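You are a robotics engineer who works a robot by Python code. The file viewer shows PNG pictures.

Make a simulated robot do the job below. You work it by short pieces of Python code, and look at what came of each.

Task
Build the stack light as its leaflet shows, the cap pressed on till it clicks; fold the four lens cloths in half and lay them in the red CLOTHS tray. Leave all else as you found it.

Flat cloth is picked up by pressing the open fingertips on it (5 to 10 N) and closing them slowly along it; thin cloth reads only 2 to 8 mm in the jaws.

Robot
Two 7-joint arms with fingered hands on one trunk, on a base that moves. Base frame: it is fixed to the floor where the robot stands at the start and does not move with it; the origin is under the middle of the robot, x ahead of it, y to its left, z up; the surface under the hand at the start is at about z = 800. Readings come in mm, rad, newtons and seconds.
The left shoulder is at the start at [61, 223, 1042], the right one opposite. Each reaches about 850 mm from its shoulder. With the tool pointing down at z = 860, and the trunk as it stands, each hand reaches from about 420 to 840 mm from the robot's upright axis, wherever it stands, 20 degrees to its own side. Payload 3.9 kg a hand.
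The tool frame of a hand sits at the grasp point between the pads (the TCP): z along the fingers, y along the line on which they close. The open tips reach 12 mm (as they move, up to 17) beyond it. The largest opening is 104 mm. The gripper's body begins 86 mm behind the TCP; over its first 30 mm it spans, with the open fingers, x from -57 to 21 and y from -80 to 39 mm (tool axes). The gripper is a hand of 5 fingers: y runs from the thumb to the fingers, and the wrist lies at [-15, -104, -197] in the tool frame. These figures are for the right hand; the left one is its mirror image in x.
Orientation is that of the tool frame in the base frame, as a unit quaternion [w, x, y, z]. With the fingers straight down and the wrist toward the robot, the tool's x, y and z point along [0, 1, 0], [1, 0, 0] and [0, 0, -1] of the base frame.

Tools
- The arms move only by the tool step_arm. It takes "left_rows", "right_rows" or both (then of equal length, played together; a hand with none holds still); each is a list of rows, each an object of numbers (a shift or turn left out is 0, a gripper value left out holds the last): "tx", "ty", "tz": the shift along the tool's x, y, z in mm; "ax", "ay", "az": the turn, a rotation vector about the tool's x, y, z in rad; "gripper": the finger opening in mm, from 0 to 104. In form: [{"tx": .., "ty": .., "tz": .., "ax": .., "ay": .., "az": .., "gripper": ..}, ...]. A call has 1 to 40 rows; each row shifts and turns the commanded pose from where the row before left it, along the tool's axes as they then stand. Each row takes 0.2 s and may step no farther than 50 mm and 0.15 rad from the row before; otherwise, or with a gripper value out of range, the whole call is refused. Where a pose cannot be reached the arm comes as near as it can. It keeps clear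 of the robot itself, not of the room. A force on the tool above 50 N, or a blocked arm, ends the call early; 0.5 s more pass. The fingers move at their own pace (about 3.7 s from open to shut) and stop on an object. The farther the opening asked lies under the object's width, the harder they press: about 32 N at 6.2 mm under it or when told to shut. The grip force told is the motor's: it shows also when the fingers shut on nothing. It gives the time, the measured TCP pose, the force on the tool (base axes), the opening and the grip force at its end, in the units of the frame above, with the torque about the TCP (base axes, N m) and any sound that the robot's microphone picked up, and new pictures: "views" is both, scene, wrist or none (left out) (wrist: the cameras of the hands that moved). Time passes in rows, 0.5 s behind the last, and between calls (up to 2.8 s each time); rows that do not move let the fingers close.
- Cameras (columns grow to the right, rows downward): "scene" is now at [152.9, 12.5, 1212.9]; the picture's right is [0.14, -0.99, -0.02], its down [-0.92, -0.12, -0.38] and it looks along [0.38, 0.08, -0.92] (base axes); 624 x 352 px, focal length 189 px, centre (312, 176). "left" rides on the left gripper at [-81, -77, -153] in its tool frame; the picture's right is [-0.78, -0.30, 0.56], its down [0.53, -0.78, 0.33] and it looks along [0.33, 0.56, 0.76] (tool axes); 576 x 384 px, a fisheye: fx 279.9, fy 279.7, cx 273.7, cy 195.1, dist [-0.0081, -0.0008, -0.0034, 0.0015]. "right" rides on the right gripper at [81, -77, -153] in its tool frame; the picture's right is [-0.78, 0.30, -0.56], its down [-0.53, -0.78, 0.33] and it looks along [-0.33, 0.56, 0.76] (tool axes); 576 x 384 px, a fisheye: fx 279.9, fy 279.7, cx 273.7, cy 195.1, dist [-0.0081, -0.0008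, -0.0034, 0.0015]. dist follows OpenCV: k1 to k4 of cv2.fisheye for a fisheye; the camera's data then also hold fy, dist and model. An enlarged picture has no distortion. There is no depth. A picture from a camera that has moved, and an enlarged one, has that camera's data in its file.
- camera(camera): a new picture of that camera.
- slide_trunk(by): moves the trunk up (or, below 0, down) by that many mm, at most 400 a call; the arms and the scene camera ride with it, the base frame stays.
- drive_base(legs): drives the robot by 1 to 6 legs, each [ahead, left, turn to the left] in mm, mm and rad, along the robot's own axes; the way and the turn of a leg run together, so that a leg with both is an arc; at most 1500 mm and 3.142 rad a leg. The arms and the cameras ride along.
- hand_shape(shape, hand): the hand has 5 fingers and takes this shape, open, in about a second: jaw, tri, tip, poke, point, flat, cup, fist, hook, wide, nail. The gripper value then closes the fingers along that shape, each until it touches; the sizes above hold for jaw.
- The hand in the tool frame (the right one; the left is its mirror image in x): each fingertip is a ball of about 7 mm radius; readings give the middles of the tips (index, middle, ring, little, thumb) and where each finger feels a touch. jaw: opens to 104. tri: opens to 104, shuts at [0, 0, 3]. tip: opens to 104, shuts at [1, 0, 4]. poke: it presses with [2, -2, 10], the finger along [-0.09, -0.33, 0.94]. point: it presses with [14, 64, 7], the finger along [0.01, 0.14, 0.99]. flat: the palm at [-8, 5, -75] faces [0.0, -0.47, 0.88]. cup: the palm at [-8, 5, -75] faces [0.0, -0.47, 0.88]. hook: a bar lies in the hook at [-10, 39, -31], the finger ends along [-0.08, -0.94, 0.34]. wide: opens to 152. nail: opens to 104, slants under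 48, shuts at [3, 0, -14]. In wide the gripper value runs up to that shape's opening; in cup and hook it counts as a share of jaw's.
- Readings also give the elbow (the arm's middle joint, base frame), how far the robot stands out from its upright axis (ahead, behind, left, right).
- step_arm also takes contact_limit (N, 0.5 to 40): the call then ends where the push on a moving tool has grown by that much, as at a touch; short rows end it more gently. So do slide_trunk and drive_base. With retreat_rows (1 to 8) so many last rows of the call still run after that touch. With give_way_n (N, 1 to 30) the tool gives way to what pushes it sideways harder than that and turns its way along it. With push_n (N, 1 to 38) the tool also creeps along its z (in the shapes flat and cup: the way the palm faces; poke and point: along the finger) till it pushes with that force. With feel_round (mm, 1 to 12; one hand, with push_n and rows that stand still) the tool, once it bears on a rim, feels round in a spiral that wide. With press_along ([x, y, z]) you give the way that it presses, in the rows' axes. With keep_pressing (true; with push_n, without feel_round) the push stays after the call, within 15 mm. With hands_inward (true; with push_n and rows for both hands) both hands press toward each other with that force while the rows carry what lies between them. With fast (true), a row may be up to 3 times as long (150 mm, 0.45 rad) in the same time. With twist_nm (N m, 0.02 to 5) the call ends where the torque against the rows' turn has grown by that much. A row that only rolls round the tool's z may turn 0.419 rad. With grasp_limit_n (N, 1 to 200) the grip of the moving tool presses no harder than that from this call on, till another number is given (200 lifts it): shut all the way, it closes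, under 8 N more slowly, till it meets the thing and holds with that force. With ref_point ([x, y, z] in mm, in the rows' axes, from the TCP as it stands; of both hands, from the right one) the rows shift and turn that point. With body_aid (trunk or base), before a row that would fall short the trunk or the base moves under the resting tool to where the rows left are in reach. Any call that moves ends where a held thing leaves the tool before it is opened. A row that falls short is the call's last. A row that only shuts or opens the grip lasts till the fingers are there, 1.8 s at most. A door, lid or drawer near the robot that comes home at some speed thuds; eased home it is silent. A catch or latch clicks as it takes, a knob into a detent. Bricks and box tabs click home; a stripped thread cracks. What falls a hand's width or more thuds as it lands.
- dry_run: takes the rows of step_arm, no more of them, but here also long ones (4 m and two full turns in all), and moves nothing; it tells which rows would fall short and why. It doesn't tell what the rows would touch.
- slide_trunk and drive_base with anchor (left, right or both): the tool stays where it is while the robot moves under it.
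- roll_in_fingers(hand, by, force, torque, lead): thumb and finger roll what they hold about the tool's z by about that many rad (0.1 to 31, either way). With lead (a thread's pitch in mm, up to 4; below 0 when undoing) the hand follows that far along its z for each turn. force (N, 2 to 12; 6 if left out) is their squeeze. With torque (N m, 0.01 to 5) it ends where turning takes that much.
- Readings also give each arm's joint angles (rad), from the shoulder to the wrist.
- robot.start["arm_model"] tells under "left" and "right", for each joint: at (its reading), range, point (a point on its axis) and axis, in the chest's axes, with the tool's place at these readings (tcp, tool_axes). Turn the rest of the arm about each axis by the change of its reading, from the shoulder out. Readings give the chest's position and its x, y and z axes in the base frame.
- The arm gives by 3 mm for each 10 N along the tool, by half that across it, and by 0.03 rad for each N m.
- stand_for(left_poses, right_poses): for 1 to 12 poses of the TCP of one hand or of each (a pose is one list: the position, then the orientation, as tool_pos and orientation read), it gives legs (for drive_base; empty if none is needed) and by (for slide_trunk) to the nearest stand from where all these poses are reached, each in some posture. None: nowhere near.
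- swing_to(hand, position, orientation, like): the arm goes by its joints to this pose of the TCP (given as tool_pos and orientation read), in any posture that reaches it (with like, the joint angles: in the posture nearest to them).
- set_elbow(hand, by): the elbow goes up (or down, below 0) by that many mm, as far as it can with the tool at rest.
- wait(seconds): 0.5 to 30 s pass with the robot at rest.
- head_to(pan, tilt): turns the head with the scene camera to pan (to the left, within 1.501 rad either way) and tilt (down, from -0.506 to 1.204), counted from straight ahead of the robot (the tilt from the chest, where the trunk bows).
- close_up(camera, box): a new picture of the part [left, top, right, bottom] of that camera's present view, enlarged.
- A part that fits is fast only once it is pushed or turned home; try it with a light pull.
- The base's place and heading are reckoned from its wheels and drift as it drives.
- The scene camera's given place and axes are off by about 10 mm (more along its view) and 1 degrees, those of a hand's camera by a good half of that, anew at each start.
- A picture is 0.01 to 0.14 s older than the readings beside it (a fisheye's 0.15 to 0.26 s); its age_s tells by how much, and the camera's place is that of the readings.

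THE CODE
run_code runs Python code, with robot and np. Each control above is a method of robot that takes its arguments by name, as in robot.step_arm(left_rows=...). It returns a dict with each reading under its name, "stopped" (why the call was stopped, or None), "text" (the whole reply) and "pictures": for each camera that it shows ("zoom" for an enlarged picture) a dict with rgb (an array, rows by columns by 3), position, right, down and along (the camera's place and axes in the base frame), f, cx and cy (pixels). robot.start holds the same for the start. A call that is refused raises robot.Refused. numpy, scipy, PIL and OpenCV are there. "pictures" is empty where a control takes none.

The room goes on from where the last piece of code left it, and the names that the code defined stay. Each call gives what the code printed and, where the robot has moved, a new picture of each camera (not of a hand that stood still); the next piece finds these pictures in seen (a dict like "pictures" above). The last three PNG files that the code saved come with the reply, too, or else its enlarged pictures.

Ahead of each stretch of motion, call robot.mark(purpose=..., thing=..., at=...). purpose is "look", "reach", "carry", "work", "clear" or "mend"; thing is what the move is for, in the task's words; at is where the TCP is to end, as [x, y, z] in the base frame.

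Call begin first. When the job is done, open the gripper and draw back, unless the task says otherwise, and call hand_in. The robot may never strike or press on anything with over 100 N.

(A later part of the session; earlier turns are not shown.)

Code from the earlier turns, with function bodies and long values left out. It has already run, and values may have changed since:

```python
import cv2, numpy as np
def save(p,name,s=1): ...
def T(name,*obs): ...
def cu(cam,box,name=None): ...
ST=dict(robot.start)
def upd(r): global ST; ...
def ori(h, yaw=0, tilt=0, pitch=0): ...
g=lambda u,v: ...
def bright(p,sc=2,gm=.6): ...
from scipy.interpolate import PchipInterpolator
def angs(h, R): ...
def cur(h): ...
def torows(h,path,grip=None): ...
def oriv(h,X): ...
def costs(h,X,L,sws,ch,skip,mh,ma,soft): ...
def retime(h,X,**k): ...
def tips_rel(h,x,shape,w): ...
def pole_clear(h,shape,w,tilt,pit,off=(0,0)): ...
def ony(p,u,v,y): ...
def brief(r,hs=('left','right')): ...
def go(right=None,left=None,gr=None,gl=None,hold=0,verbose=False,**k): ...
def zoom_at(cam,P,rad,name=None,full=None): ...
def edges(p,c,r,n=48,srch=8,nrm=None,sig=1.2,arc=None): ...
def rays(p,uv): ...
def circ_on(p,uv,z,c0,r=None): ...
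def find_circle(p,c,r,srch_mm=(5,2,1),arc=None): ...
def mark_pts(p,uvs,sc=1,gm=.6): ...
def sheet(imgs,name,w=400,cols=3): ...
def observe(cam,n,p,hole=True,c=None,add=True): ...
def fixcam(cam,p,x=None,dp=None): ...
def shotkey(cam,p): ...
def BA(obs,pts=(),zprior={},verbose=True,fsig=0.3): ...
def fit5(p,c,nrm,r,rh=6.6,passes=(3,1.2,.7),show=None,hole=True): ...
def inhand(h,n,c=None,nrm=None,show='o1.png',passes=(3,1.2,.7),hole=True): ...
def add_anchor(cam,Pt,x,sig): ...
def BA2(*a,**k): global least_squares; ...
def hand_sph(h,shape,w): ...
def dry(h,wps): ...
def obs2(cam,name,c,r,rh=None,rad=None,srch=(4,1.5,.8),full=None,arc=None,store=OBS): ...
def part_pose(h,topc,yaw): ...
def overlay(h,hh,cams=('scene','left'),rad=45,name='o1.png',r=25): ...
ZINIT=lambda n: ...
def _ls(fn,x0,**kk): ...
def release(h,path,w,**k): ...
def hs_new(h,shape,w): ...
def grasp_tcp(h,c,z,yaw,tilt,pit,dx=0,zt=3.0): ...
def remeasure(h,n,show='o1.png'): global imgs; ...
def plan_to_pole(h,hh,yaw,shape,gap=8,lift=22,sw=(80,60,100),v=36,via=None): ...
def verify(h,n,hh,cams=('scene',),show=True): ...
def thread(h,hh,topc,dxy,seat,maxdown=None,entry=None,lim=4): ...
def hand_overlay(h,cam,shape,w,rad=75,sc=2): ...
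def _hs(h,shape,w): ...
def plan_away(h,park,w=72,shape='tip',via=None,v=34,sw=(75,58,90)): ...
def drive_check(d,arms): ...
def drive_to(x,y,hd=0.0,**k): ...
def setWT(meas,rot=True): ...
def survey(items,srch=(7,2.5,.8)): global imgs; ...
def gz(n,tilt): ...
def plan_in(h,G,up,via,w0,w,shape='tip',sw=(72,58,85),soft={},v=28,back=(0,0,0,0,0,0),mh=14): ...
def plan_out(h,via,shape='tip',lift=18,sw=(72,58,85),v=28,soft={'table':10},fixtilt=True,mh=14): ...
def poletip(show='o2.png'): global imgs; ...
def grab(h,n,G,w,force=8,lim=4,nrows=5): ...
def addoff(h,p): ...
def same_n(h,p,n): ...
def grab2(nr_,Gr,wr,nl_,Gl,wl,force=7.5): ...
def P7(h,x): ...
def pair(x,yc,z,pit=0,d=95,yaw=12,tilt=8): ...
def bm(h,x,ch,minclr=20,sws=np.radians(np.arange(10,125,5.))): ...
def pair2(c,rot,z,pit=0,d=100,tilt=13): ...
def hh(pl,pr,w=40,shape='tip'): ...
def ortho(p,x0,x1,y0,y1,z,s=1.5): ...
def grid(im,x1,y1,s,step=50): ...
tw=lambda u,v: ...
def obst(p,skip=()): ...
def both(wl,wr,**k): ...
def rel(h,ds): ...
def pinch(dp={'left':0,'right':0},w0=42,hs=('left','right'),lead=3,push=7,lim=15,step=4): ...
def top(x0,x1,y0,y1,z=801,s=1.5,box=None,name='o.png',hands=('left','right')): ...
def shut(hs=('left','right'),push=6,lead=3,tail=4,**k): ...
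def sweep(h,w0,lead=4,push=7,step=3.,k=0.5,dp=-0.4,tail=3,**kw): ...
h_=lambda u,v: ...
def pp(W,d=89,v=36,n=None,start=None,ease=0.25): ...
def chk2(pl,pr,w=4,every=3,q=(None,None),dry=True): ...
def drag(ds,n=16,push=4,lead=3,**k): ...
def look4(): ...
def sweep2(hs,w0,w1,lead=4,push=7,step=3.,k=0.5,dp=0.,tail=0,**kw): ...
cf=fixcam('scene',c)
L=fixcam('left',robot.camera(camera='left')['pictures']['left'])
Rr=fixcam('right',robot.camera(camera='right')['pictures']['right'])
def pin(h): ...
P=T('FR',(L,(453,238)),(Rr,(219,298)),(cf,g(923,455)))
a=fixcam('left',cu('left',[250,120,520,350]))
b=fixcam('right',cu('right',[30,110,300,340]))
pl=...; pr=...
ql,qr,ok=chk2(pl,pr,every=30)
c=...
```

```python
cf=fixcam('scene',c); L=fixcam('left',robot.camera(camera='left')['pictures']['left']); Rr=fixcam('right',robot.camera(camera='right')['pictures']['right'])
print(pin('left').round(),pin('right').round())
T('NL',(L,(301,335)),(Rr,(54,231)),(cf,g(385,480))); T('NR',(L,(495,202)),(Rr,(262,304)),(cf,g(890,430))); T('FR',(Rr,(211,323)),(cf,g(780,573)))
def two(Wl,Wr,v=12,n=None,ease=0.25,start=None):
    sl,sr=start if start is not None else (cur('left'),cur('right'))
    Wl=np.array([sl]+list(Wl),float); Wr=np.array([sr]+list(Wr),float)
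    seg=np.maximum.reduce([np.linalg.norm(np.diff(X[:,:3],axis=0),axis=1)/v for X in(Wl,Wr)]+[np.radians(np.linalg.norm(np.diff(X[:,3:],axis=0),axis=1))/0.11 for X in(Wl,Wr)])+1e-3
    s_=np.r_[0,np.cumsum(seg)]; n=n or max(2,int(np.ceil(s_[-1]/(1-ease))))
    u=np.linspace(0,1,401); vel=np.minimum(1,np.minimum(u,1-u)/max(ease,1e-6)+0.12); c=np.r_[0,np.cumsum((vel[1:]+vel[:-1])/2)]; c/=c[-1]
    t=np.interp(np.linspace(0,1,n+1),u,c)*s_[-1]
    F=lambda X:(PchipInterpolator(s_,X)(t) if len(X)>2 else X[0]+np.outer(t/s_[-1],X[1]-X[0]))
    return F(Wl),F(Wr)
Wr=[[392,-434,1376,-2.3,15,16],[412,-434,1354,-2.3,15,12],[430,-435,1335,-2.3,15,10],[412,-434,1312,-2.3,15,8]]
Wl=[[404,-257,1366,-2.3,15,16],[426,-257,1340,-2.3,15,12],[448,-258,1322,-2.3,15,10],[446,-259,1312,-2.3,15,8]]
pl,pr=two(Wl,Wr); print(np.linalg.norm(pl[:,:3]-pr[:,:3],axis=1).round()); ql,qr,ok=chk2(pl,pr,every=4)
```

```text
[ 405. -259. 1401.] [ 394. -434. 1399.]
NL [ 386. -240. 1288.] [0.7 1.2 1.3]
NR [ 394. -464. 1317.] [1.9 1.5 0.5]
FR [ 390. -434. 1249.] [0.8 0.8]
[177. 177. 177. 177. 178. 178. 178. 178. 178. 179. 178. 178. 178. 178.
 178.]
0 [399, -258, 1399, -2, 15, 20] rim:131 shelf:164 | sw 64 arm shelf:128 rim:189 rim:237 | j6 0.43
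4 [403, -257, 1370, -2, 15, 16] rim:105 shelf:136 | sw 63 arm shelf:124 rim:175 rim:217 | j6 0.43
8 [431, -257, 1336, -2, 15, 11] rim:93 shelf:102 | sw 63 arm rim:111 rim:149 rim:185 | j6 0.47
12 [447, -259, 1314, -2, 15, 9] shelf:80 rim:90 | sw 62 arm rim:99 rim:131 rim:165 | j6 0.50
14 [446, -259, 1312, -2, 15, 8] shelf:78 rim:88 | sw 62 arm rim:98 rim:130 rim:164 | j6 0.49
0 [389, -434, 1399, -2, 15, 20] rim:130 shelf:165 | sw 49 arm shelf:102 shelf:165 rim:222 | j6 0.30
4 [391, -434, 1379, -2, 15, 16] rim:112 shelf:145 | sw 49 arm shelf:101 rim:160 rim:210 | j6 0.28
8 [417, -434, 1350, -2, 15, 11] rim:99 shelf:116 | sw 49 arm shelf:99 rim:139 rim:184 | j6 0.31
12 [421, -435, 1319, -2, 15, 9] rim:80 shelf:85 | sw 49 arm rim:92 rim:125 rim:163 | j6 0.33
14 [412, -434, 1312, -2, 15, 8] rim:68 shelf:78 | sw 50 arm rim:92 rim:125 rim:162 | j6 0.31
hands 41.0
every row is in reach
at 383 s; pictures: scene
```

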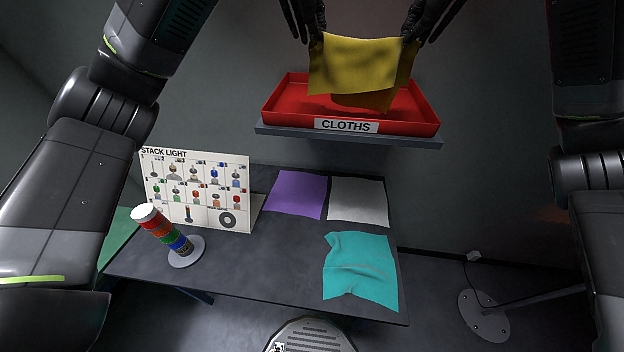

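```python
robot.mark(purpose='work',thing='yellow lens cloth',at=[412,-434,1312])
r=go(left=pl,right=pr)
def traylook(z=1224):
    c=cu('scene',[255,30,445,140]); save(bright(c,2,.7),'z.png')
    ps=[fixcam('scene',c)]+[fixcam(h,robot.camera(camera=h)['pictures'][h]) for h in('left','right')]
    ims=[]
    for p in ps:
        im=ortho(p,330,650,-520,-170,z,1.4); im=(255*(im/255.)**0.75).astype(np.uint8); im=grid(im,650,-170,1.4)
        for h in('left','right'):
            P=pin(h); cv2.circle(im,(int((-170-P[1])*1.4),int((650-P[0])*1.4)),4,(0,0,255),1)
        ims.append(im)
    save(np.hstack(ims),'o.png'); return ps
ps=traylook()
```

```text
t 385.8 stopped: None | base [-153.9, -291.1, -0.018] chest [-179.5, -295.8, 1275.0] [0.9999, -0.0162, -0.0027]
   right [411.9, -434.3, 1311.9, -2.4, 14.9, 7.9] F [-0.2, -0.4, -0.2] T [0.09, -0.06, 0.05] w 2.1 ff 32.1 sw 49 E [150.0, -660.0, 1265.0] q [1.484, 0.468, -0.71, 1.58, 0.923, -1.709, 0.857]
   left [446.0, -259.2, 1311.2, -2.6, 15.1, 7.8] F [0.8, 0.0, -0.7] T [-0.04, 0.04, -0.05] w 2.5 ff 32.0 sw 62 E [175.0, 16.0, 1308.0] q [1.637, 0.339, -0.969, 1.368, 1.002, -1.518, 0.92]
   > left joints allow a turn about the tool's z of: [1.571, -1.396]
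   > right joints allow a turn about the tool's z of: [1.745, -1.92]
at 386 s; pictures: scene, right, left, z.png, o.png
```

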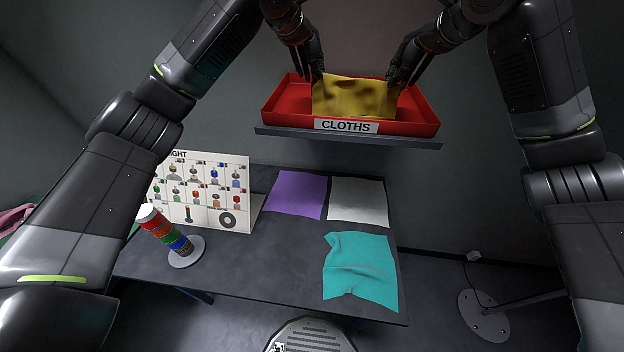

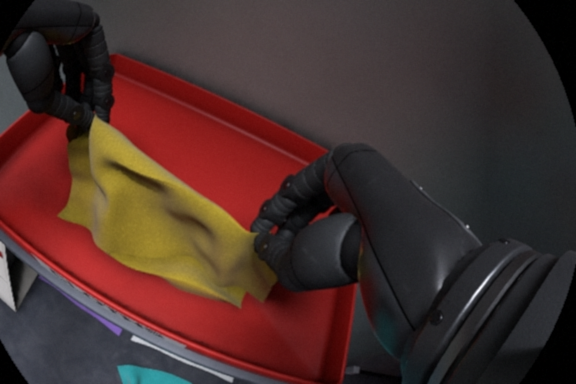

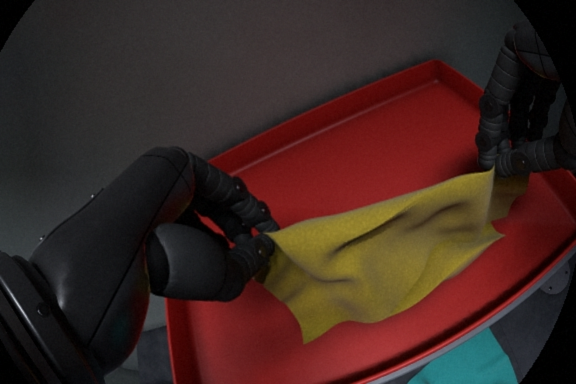

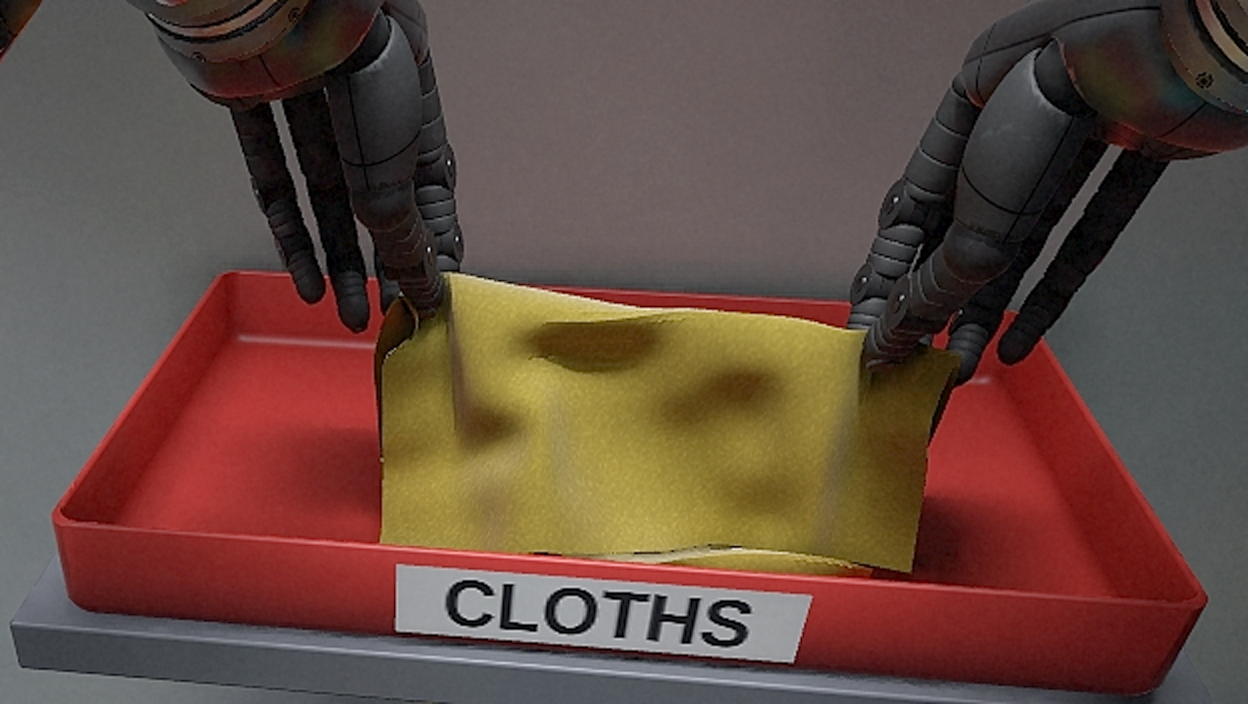

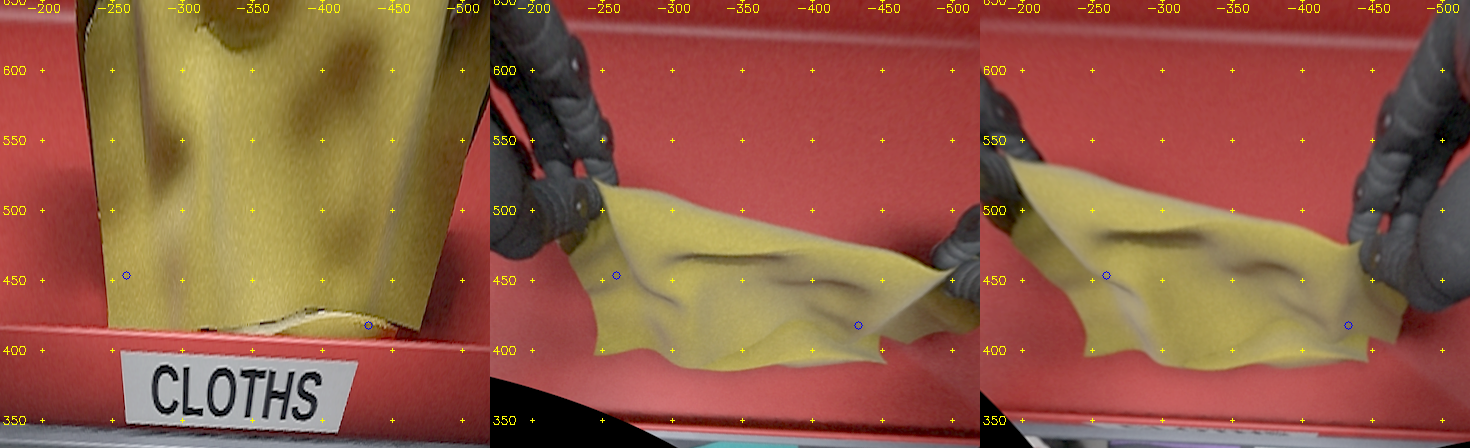

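```python
Wr=[[414,-434,1302,-2.3,15,8],[445,-435,1284,-2.3,15,12],[474,-436,1260,-2.3,15,18],[488,-437,1243,-2.3,15,22]]
Wl=[[450,-259,1303,-2.3,15,8],[478,-260,1284,-2.3,15,12],[503,-261,1260,-2.3,15,18],[515,-261,1243,-2.3,15,22]]
pl,pr=two(Wl,Wr); print(np.linalg.norm(pl[:,:3]-pr[:,:3],axis=1).round()); ql,qr,ok=chk2(pl,pr,every=4)
if ok:
    robot.mark(purpose='work',thing='yellow lens cloth',at=[488,-437,1243])
    r=go(left=pl,right=pr); ps=traylook()
```

```text
[178. 178. 179. 179. 179. 178. 178. 178. 177. 177. 178. 178. 178.]
0 [446, -259, 1311, -3, 15, 8] shelf:77 rim:88 | sw 62 arm rim:98 rim:130 rim:163 | j6 0.49
4 [466, -259, 1292, -2, 15, 10] shelf:58 rim:80 | sw 63 arm rim:84 rim:112 rim:141 | j6 0.57
8 [498, -261, 1266, -2, 15, 16] shelf:32 rim:72 | sw 63 arm rim:60 rim:80 rim:103 | j6 0.73
12 [515, -261, 1243, -2, 15, 22] shelf:8 rim:55 | sw 64 arm rim:37 rim:53 rim:71 | j2 0.77
0 [412, -434, 1312, -2, 15, 8] rim:68 shelf:78 | sw 49 arm rim:92 rim:124 rim:162 | j6 0.30
4 [430, -434, 1291, -2, 15, 10] shelf:57 rim:64 | sw 50 arm rim:82 rim:107 rim:140 | j6 0.39
8 [468, -436, 1266, -2, 15, 16] shelf:32 rim:56 | sw 51 arm rim:60 rim:77 rim:101 | j6 0.57
12 [488, -437, 1243, -2, 15, 22] shelf:8 rim:46 | sw 52 arm rim:41 rim:52 rim:70 | j6 0.71
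hands 43.0
every row is in reach
t 389.3 stopped: None | base [-153.9, -291.1, -0.018] chest [-179.6, -295.6, 1274.5] [0.9999, -0.0162, -0.0027]
   right [487.5, -436.6, 1243.4, -2.5, 15.3, 21.6] F [-0.7, -0.3, 0.2] T [0.08, -0.08, 0.06] w 2.1 ff 32.8 sw 52 E [138.0, -668.0, 1206.0] q [1.286, 0.501, -0.775, 1.569, 0.682, -1.299, 0.815]
   left [514.5, -260.1, 1243.3, -2.2, 15.0, 22.0] F [0.6, 0.3, -0.4] T [-0.05, -0.02, -0.04] w 2.5 ff 32.0 sw 63 E [173.0, 24.0, 1249.0] q [1.454, 0.367, -1.033, 1.388, 0.716, -1.168, 0.935]
   > left joints allow a turn about the tool's z of: [1.571, -1.571]
   > right joints allow a turn about the tool's z of: [1.92, -1.92]
at 390 s; pictures: scene, right, left, z.png, o.png
```

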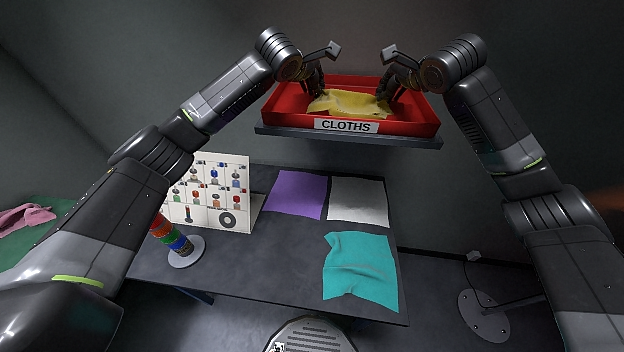

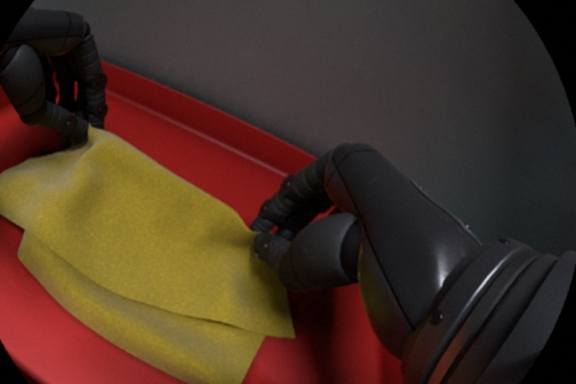

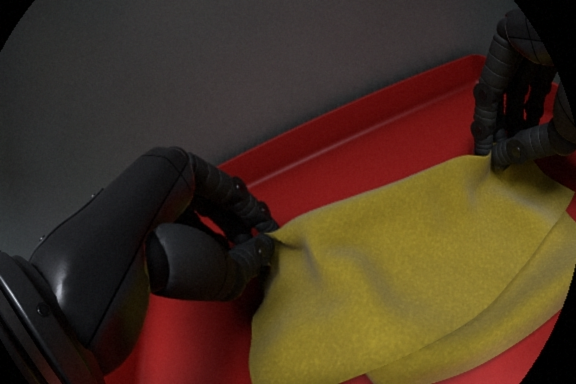

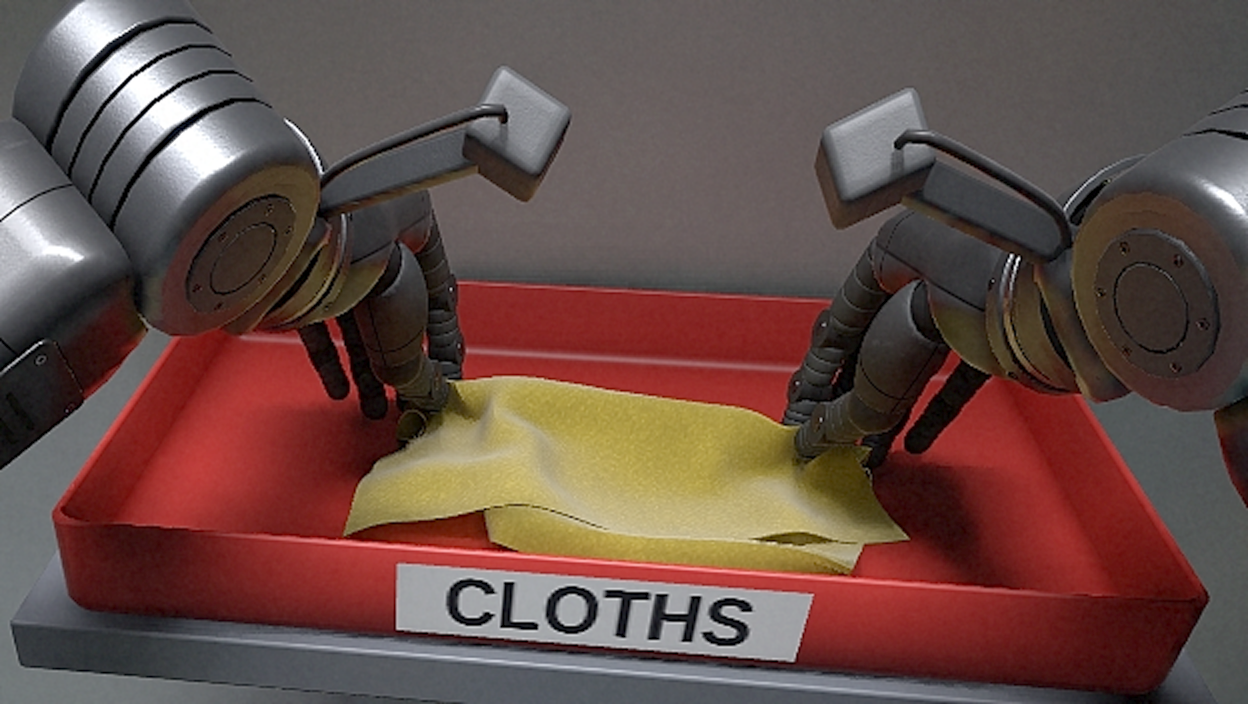

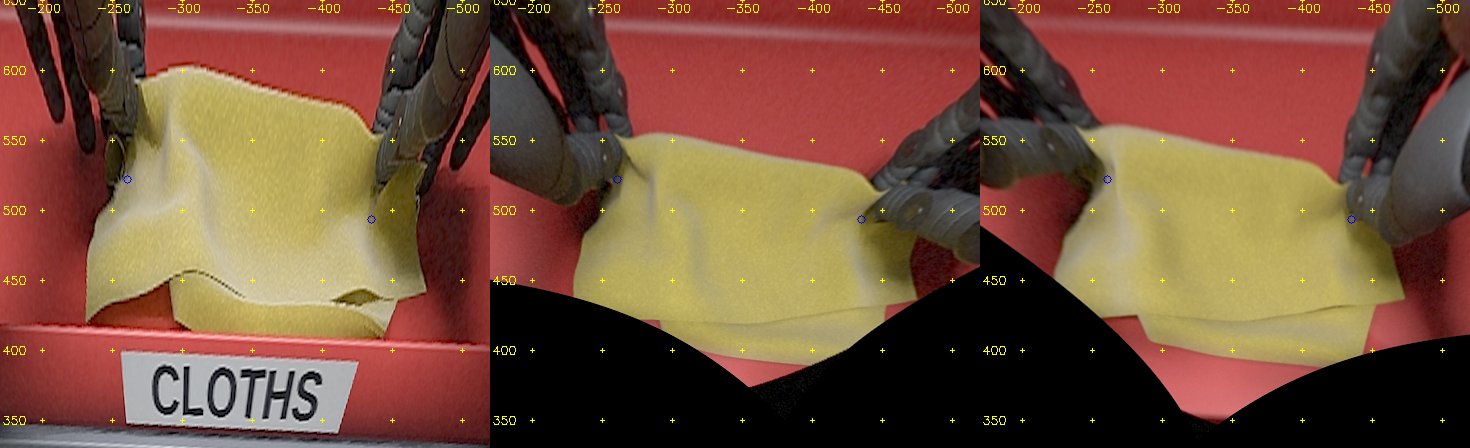

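```python
robot.mark(purpose='mend',thing='yellow lens cloth',at=[462,-456,1275])
a=cur('left'); b=cur('right')
pl,pr=two([a+[-1,0,12,0,0,-3],[500,-254,1276,-4,9,9],[470,-247,1272,-5,3,2]],[b+[-1,0,12,0,0,-3],[480,-446,1276,0,9,9],[466,-456,1272,1,3,2]],v=14)
ql,qr,ok=chk2(pl,pr,40,every=3)
if ok:
    rl=[dict(gripper=22.)]+torows('left',pl); rr=[dict(gripper=22.)]+torows('right',pr)
    for R_ in(rl,rr): R_[4]['gripper']=40.
    r=upd(robot.step_arm(left_rows=rl,right_rows=rr)); brief(r); ps=traylook()
```

```text
0 [514, -260, 1243, -2, 15, 22] shelf:2 rim:55 | sw 63 arm rim:38 rim:53 rim:71 | j2 0.77
3 [506, -257, 1272, -3, 12, 13] shelf:34 rim:72 | sw 63 arm rim:63 rim:87 rim:113 | j6 0.68
6 [476, -248, 1274, -5, 4, 3] shelf:41 rim:67 | sw 66 arm rim:82 rim:108 rim:138 | j6 0.47
7 [470, -247, 1272, -5, 3, 2] shelf:39 rim:66 | sw 66 arm rim:83 rim:110 rim:140 | j6 0.45
0 [488, -437, 1243, -3, 15, 22] shelf:2 rim:47 | sw 52 arm rim:42 rim:53 rim:71 | j6 0.71
3 [483, -442, 1272, -1, 12, 12] shelf:34 rim:55 | sw 51 arm rim:56 rim:79 rim:108 | j6 0.54
6 [469, -454, 1274, 1, 4, 3] shelf:41 rim:46 | sw 53 arm rim:67 rim:93 rim:126 | j6 0.37
7 [466, -456, 1272, 1, 3, 2] shelf:39 rim:44 | sw 54 arm rim:68 rim:94 rim:127 | j6 0.35
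hands 10.0
every row is in reach
t 392.3 stopped: None | base [-153.9, -291.1, -0.018] chest [-179.3, -295.9, 1274.2] [0.9999, -0.0162, -0.0029]
   left [470.4, -247.7, 1272.5, -4.8, 3.0, 2.2] F [0.8, -0.4, -0.9] T [0.02, 0.04, 0.0] w 37.5 ff 0.0 sw 67 E [181.0, -16.0, 1318.0] q [1.676, 0.246, -1.07, 1.154, 0.988, -1.559, 0.728]
   right [466.3, -456.3, 1272.1, 1.3, 3.0, 2.1] F [-0.8, -0.6, -0.3] T [0.1, -0.13, 0.02] w 39.3 ff 0.0 sw 53 E [162.0, -632.0, 1282.0] q [1.553, 0.38, -0.84, 1.25, 0.88, -1.66, 0.579]
at 392 s; pictures: scene, right, left, z.png, o.png
```

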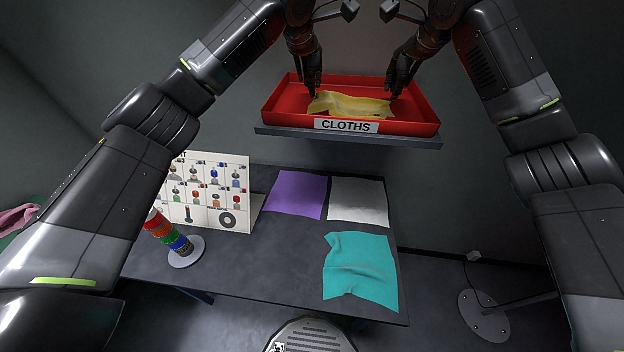

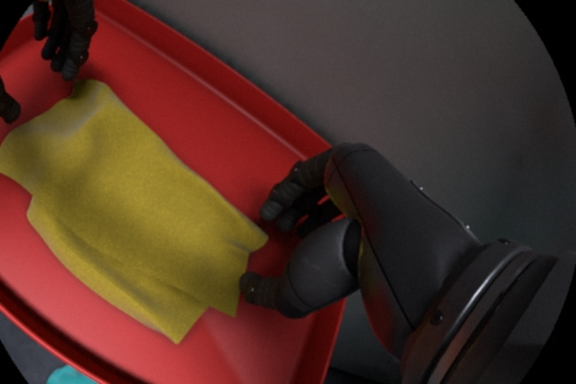

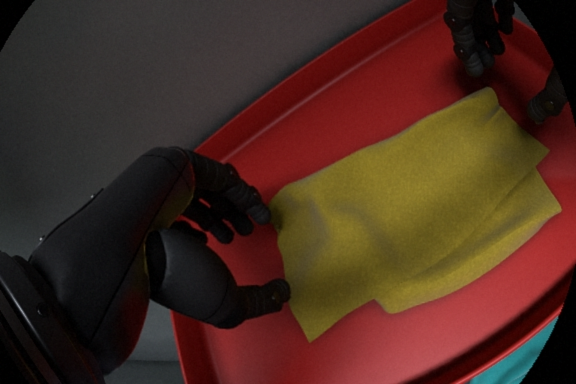

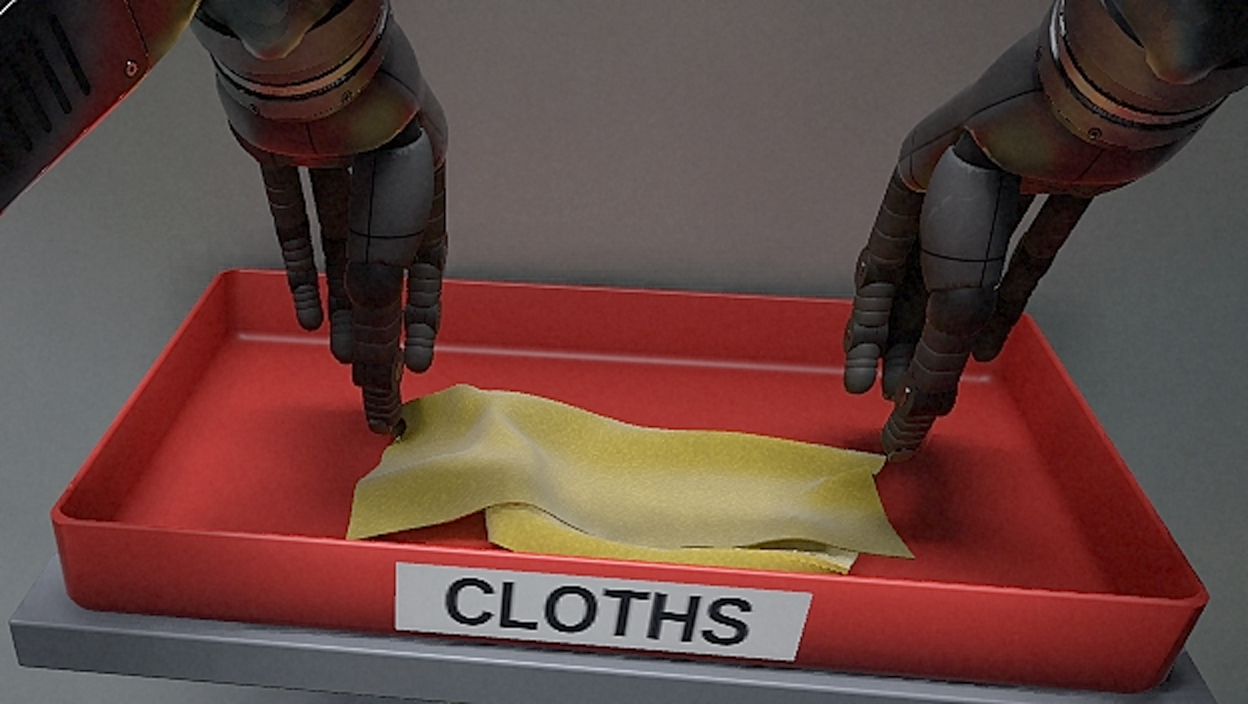

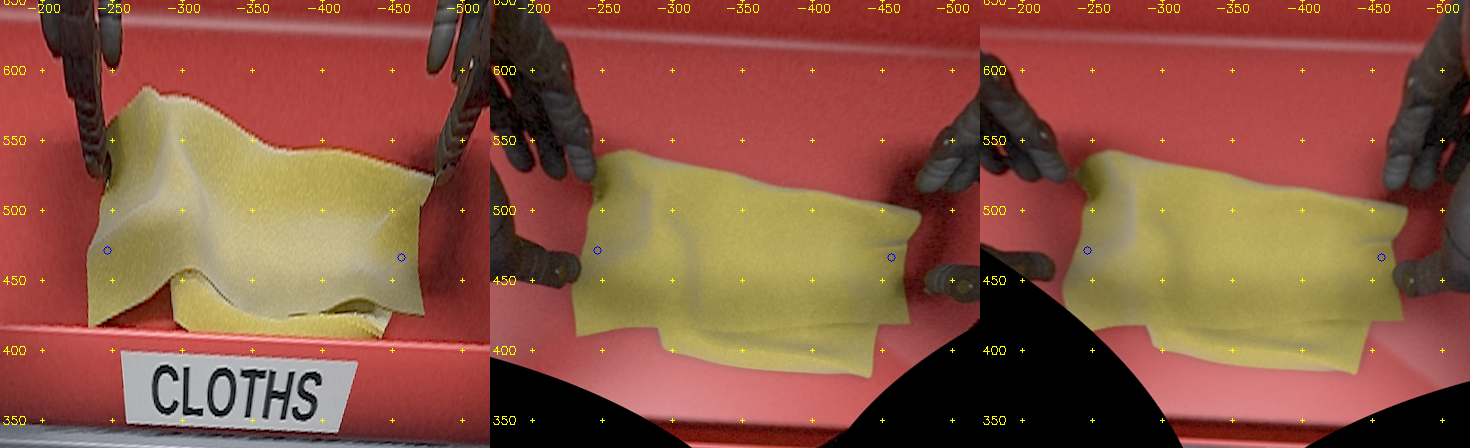

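```python
G={'left':np.array([441,-246,1240,-4.5,2.5,1.3]),'right':np.array([449,-455,1240,1.5,2.5,1.3])}
pl,pr=two([G['left']+[3,0,14,0,0,0],G['left']],[G['right']+[2,0,14,0,0,0],G['right']],v=12); ql,qr,ok=chk2(pl,pr,30,every=30)
if ok:
    robot.mark(purpose='reach',thing='yellow lens cloth',at=[449,-455,1236])
    r=go(left=pl,right=pr,gl=30,gr=30); T0={h:np.array(ST[h+'_torque']) for h in G}
    r=upd(robot.step_arm(left_rows=[dict(tx=0)]*6,right_rows=[dict(tx=0)]*6,push_n=6)); brief(r); print(ST['left_fingertips'],ST['right_fingertips'])
    ps=traylook(); look4()
```

```text
0 [470, -248, 1272, -5, 3, 2] shelf:40 rim:67 | sw 67 arm rim:83 rim:110 rim:140 | j6 0.45
6 [441, -246, 1240, -4, 2, 1] shelf:8 rim:45 | sw 68 arm rim:73 rim:98 rim:125 | j6 0.41
0 [466, -456, 1272, 1, 3, 2] shelf:40 rim:44 | sw 53 arm rim:67 rim:93 rim:126 | j6 0.35
6 [449, -455, 1240, 2, 2, 1] shelf:8 rim:37 | sw 54 arm rim:57 rim:79 rim:108 | j6 0.34
hands 8.0
every row is in reach
t 393.9 stopped: None | base [-153.9, -291.1, -0.018] chest [-179.3, -295.7, 1274.2] [0.9999, -0.0162, -0.0029]
   right [449.3, -454.7, 1240.1, 1.4, 2.3, 1.6] F [-0.8, -0.6, -0.2] T [0.1, -0.13, 0.03] w 29.7 ff 0.1 sw 54 E [156.0, -646.0, 1257.0] q [1.47, 0.426, -0.843, 1.388, 0.867, -1.676, 0.641]
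   left [440.5, -245.8, 1239.3, -4.3, 2.6, 1.0] F [0.9, -0.2, -1.0] T [0.0, 0.07, 0.0] w 30.4 ff 0.0 sw 67 E [179.0, 6.0, 1293.0] q [1.597, 0.314, -1.073, 1.354, 0.972, -1.611, 0.838]
   > left joints allow a turn about the tool's z of: [1.571, -1.396]
   > right joints allow a turn about the tool's z of: [1.571, -1.571]
t 395.7 stopped: None | base [-153.9, -291.1, -0.018] chest [-181.5, -295.6, 1274.2] [0.9999, -0.0162, -0.0011]
   left_mean force [0.61, 0.21, 4.62]
   right_mean force [-0.5, -0.94, 4.47]
   left [440.3, -246.1, 1236.3, -4.3, 2.6, 1.0] F [0.3, 0.4, 7.0] T [0.01, 0.17, 0.0] w 30.8 ff 0.1 sw 67 E [179.0, 6.0, 1290.0] q [1.59, 0.312, -1.073, 1.349, 0.969, -1.604, 0.834]
   right [449.1, -455.1, 1236.3, 1.4, 2.4, 1.7] F [-0.5, -1.4, 6.7] T [0.11, 0.09, 0.06] w 30.6 ff 0.1 sw 54 E [156.0, -646.0, 1254.0] q [1.461, 0.426, -0.843, 1.384, 0.864, -1.667, 0.637]
[[-6.0, 22.3, 3.6], [10.9, 22.5, 4.6], [28.1, 22.8, -0.1], [43.1, 24.4, -12.0], [-0.1, -23.1, 2.6]] [[5.5, 22.1, 4.3], [-10.8, 22.1, 3.7], [-27.5, 22.8, 0.1], [-43.0, 24.8, -11.7], [0.4, -22.9, 3.0]]
at 396 s; pictures: scene, right, left, o.png, z.png
```

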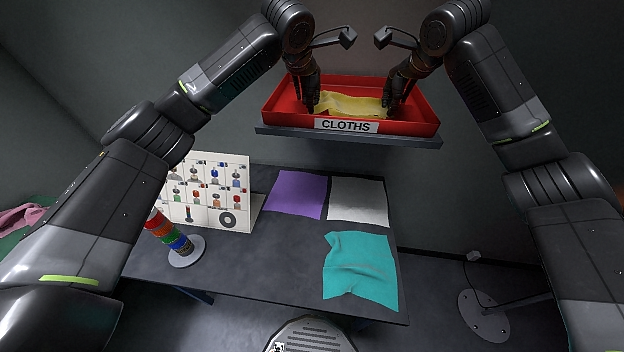

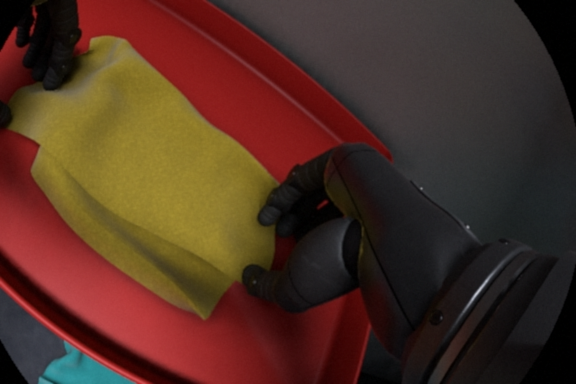

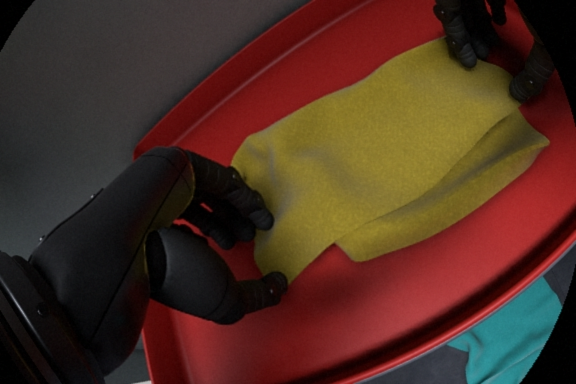

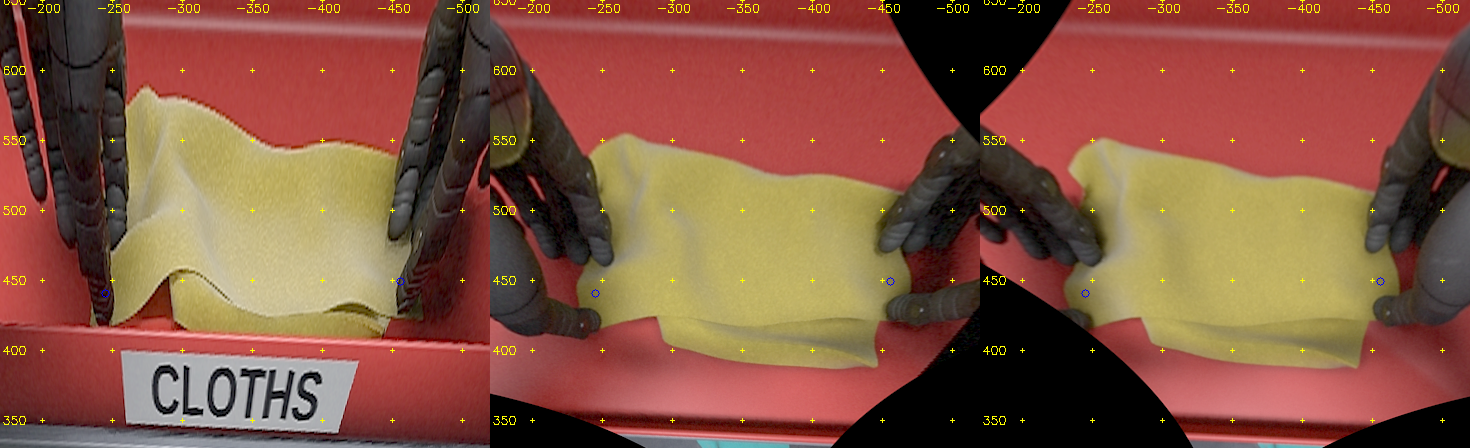

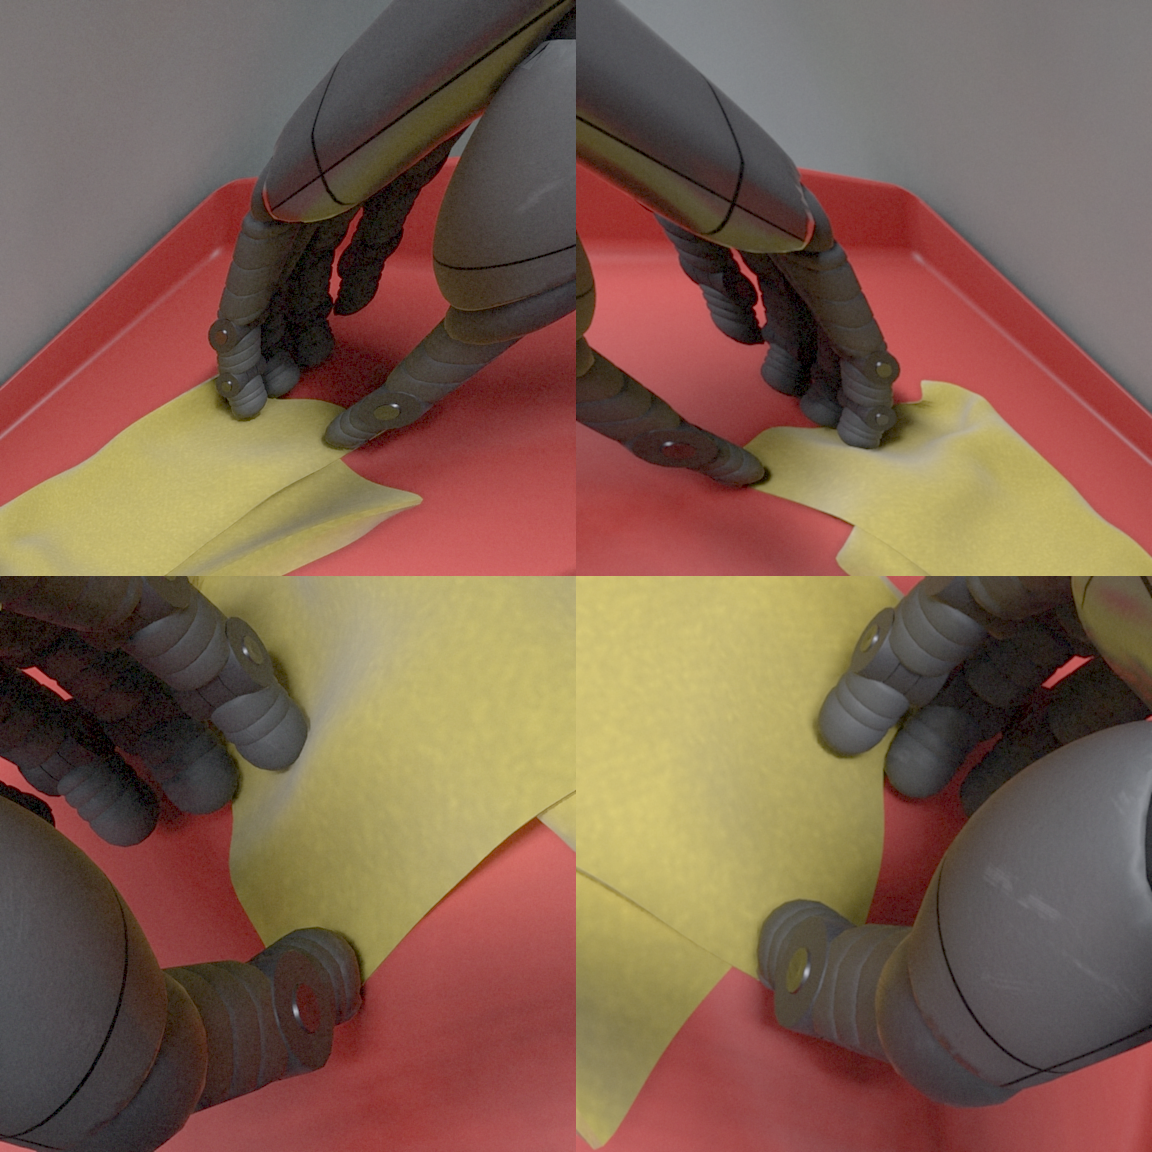

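```python
robot.mark(purpose='work',thing='yellow lens cloth',at=[434,-455,1236])
r=sweep2(('left','right'),30,0,lead=1,push=6,k=0.5,dp={'left':0.6,'right':0.},tail=3); print(ST['left_fingertips'],ST['right_fingertips'])
ps=traylook(); look4()
```

```text
t 399.0 stopped: None | base [-153.9, -291.1, -0.018] chest [-181.4, -296.4, 1274.2] [0.9999, -0.0164, -0.0012]
   left_mean force [1.15, -1.07, 7.22]
   right_mean force [0.55, -0.5, 6.91]
   right [434.2, -456.3, 1235.4, 1.3, 2.4, 2.1] F [0.8, -1.9, 6.9] T [0.16, -0.24, 0.0] w 3.9 ff 32.1 sw 54 E [151.0, -655.0, 1248.0] q [1.438, 0.456, -0.833, 1.471, 0.866, -1.695, 0.675]
   left [425.0, -246.6, 1236.4, -4.8, 2.7, 2.3] F [0.5, -0.2, 7.5] T [-0.05, -0.1, 0.01] w 1.2 ff 31.9 sw 67 E [177.0, 17.0, 1285.0] q [1.574, 0.346, -1.066, 1.45, 0.958, -1.623, 0.88]
   > left joints allow a turn about the tool's z of: [1.745, -1.571]
   > right joints allow a turn about the tool's z of: [1.745, -1.745]
[[-7.2, 10.0, 4.2], [11.2, 9.1, 4.2], [27.6, 3.1, -0.3], [43.2, 4.8, -12.2], [1.4, 3.3, -1.4]] [[6.8, 10.5, 4.7], [-11.6, 5.7, 2.7], [-27.4, 5.1, -0.9], [-42.6, 7.1, -11.8], [1.2, 0.7, -1.2]]
at 399 s; pictures: scene, right, left, o.png, z.png
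```

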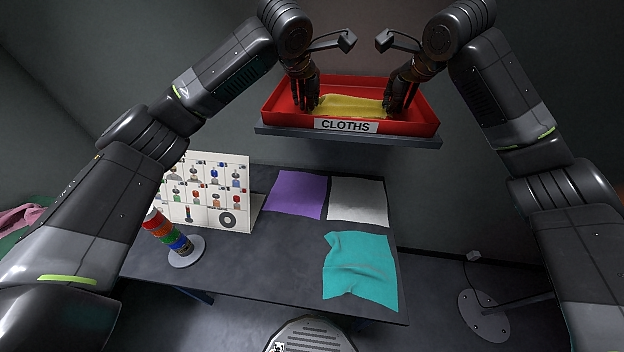

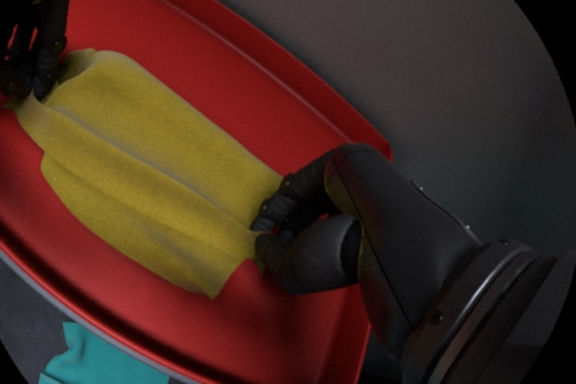

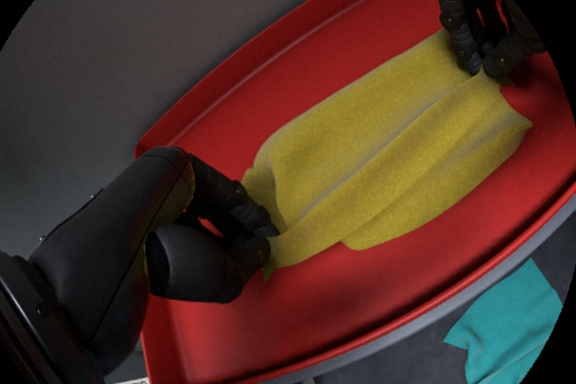

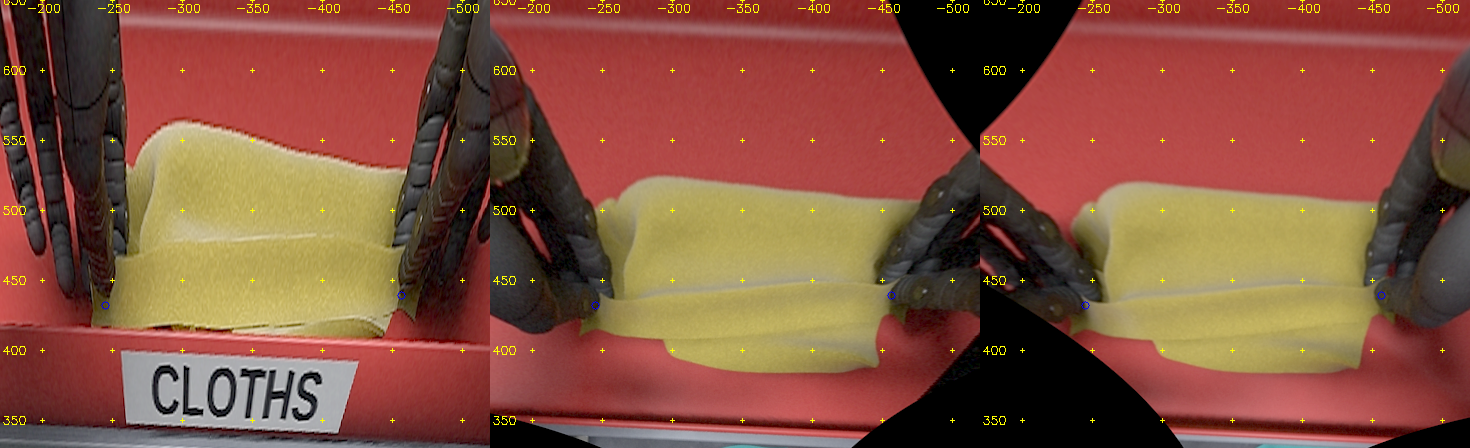

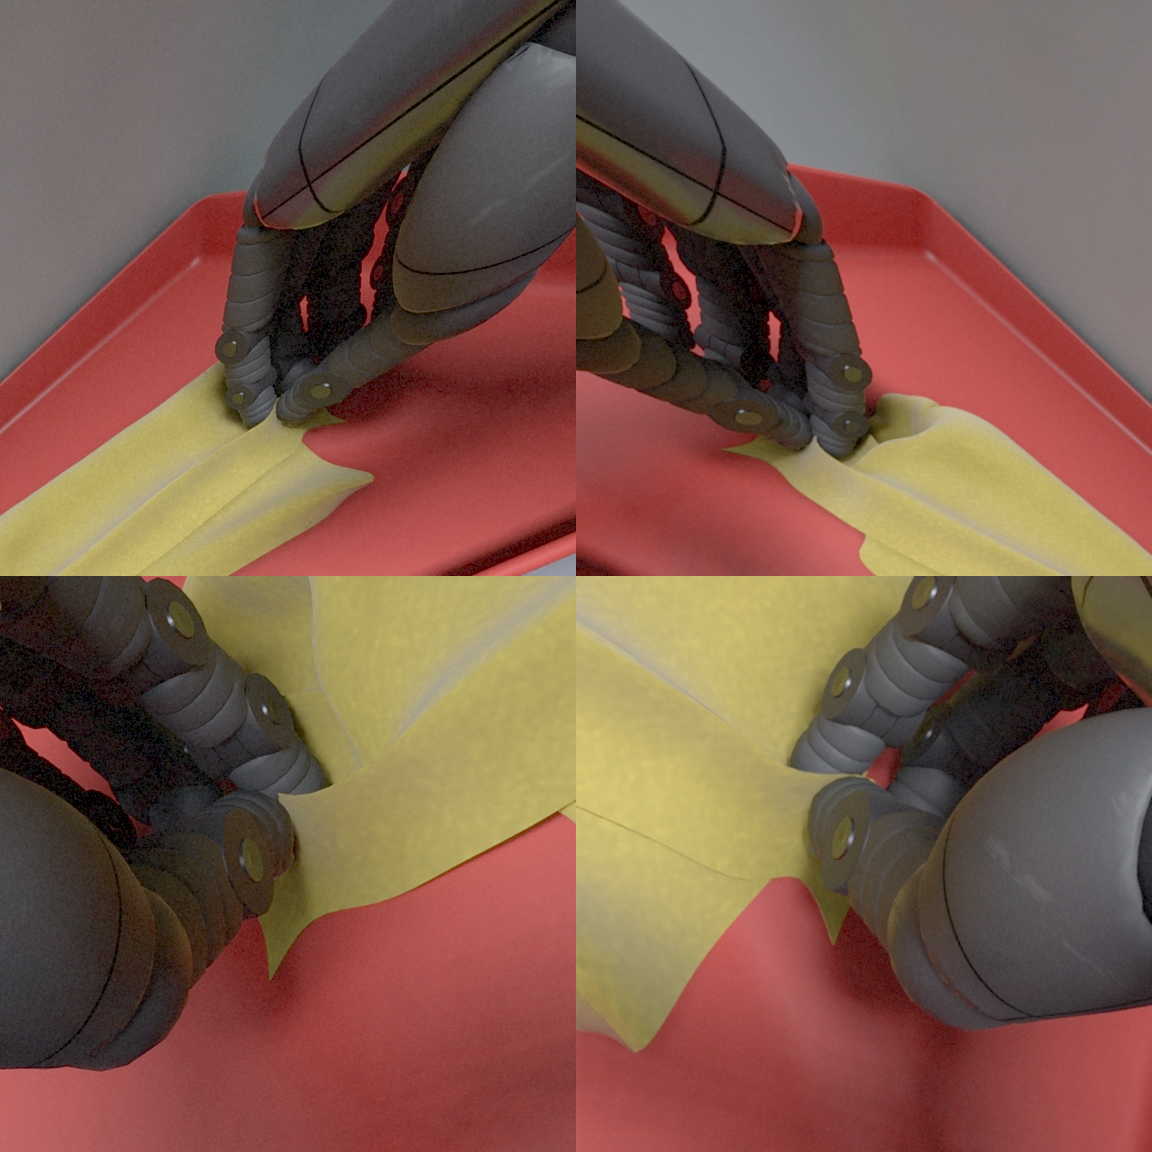

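```python
d=np.linalg.norm(pin('left')-pin('right')); print(d,pin('left').round(),pin('right').round())
pl,pr=pp([[432,-351,1262,4,5,0.5],[436,-350,1340,14,8,-1],[425,-348,1430,25,8,-2.3],[412,-347,1478,30,8,-2.3]],d=105,v=24)
ql,qr,ok=chk2(pl,pr,every=3)
if ok:
    robot.mark(purpose='work',thing='yellow lens cloth',at=[408,-452,1478])
    r=go(left=pl,right=pr,hold=2)
    c=cu('scene',[245,0,475,140]); save(bright(c,2,.7),'z.png')
```

```text
211.3451467936549 [ 432. -246. 1235.] [ 439. -457. 1234.]
0 [425, -247, 1236, -5, 3, 2] shelf:4 rim:33 | sw 67 arm rim:78 rim:101 rim:126 | j6 0.39
3 [432, -246, 1271, 0, 6, 5] shelf:38 rim:55 | sw 67 arm rim:92 rim:118 rim:150 | j6 0.37
6 [438, -245, 1336, -1, 8, 14] rim:97 shelf:102 | sw 66 arm rim:115 rim:152 rim:189 | j6 0.42
9 [433, -244, 1401, -2, 8, 22] rim:146 shelf:166 | sw 66 arm shelf:131 rim:184 rim:230 | j6 0.45
12 [422, -242, 1461, -2, 8, 28] wall:193 rim:196 | sw 66 arm rim:144 rim:211 rim:266 | j6 0.46
14 [416, -242, 1478, -2, 8, 30] wall:200 rim:210 | sw 66 arm rim:148 rim:217 rim:277 | j6 0.45
0 [434, -456, 1235, 1, 2, 2] shelf:3 rim:34 | sw 54 arm rim:62 rim:82 rim:110 | j6 0.32
3 [433, -456, 1271, 0, 6, 5] shelf:39 rim:40 | sw 52 arm rim:76 rim:102 rim:134 | j6 0.31
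6 [434, -455, 1336, -1, 8, 14] rim:88 shelf:102 | sw 51 arm rim:98 rim:133 rim:173 | j6 0.34
9 [427, -454, 1401, -2, 8, 22] rim:145 shelf:166 | sw 51 arm shelf:105 rim:162 rim:212 | j6 0.34
12 [413, -452, 1461, -2, 8, 28] rim:196 wall:197 | sw 51 arm rim:115 rim:177 rim:245 | j6 0.34
14 [408, -452, 1478, -2, 8, 30] wall:204 rim:210 | sw 51 arm rim:118 rim:181 rim:254 | j6 0.34
hands 10.0
every row is in reach
t 402.8 stopped: None | base [-153.9, -291.1, -0.018] chest [-179.9, -295.7, 1273.9] [0.9999, -0.0162, -0.0024]
   left_mean force [0.36, -0.48, -0.71]
   right_mean force [-0.57, -0.4, 0.03]
   right [411.2, -450.6, 1474.8, -2.1, 8.0, 29.5] F [-0.4, -0.2, 0.1] T [0.05, -0.03, 0.07] w 0.5 ff 32.5 sw 50 E [147.0, -648.0, 1348.0] q [1.765, 0.428, -0.716, 1.508, 0.764, -1.67, 0.716]
   left [419.2, -241.6, 1473.2, -2.4, 7.3, 29.2] F [0.7, -0.4, -0.8] T [0.0, -0.01, -0.01] w 0.0 ff 32.8 sw 66 E [159.0, 13.0, 1383.0] q [1.883, 0.328, -0.934, 1.424, 0.834, -1.574, 0.859]
   > left joints allow a turn about the tool's z of: [1.745, -1.571]
   > right joints allow a turn about the tool's z of: [1.745, -1.745]
at 403 s; pictures: scene, right, left, z.png
```

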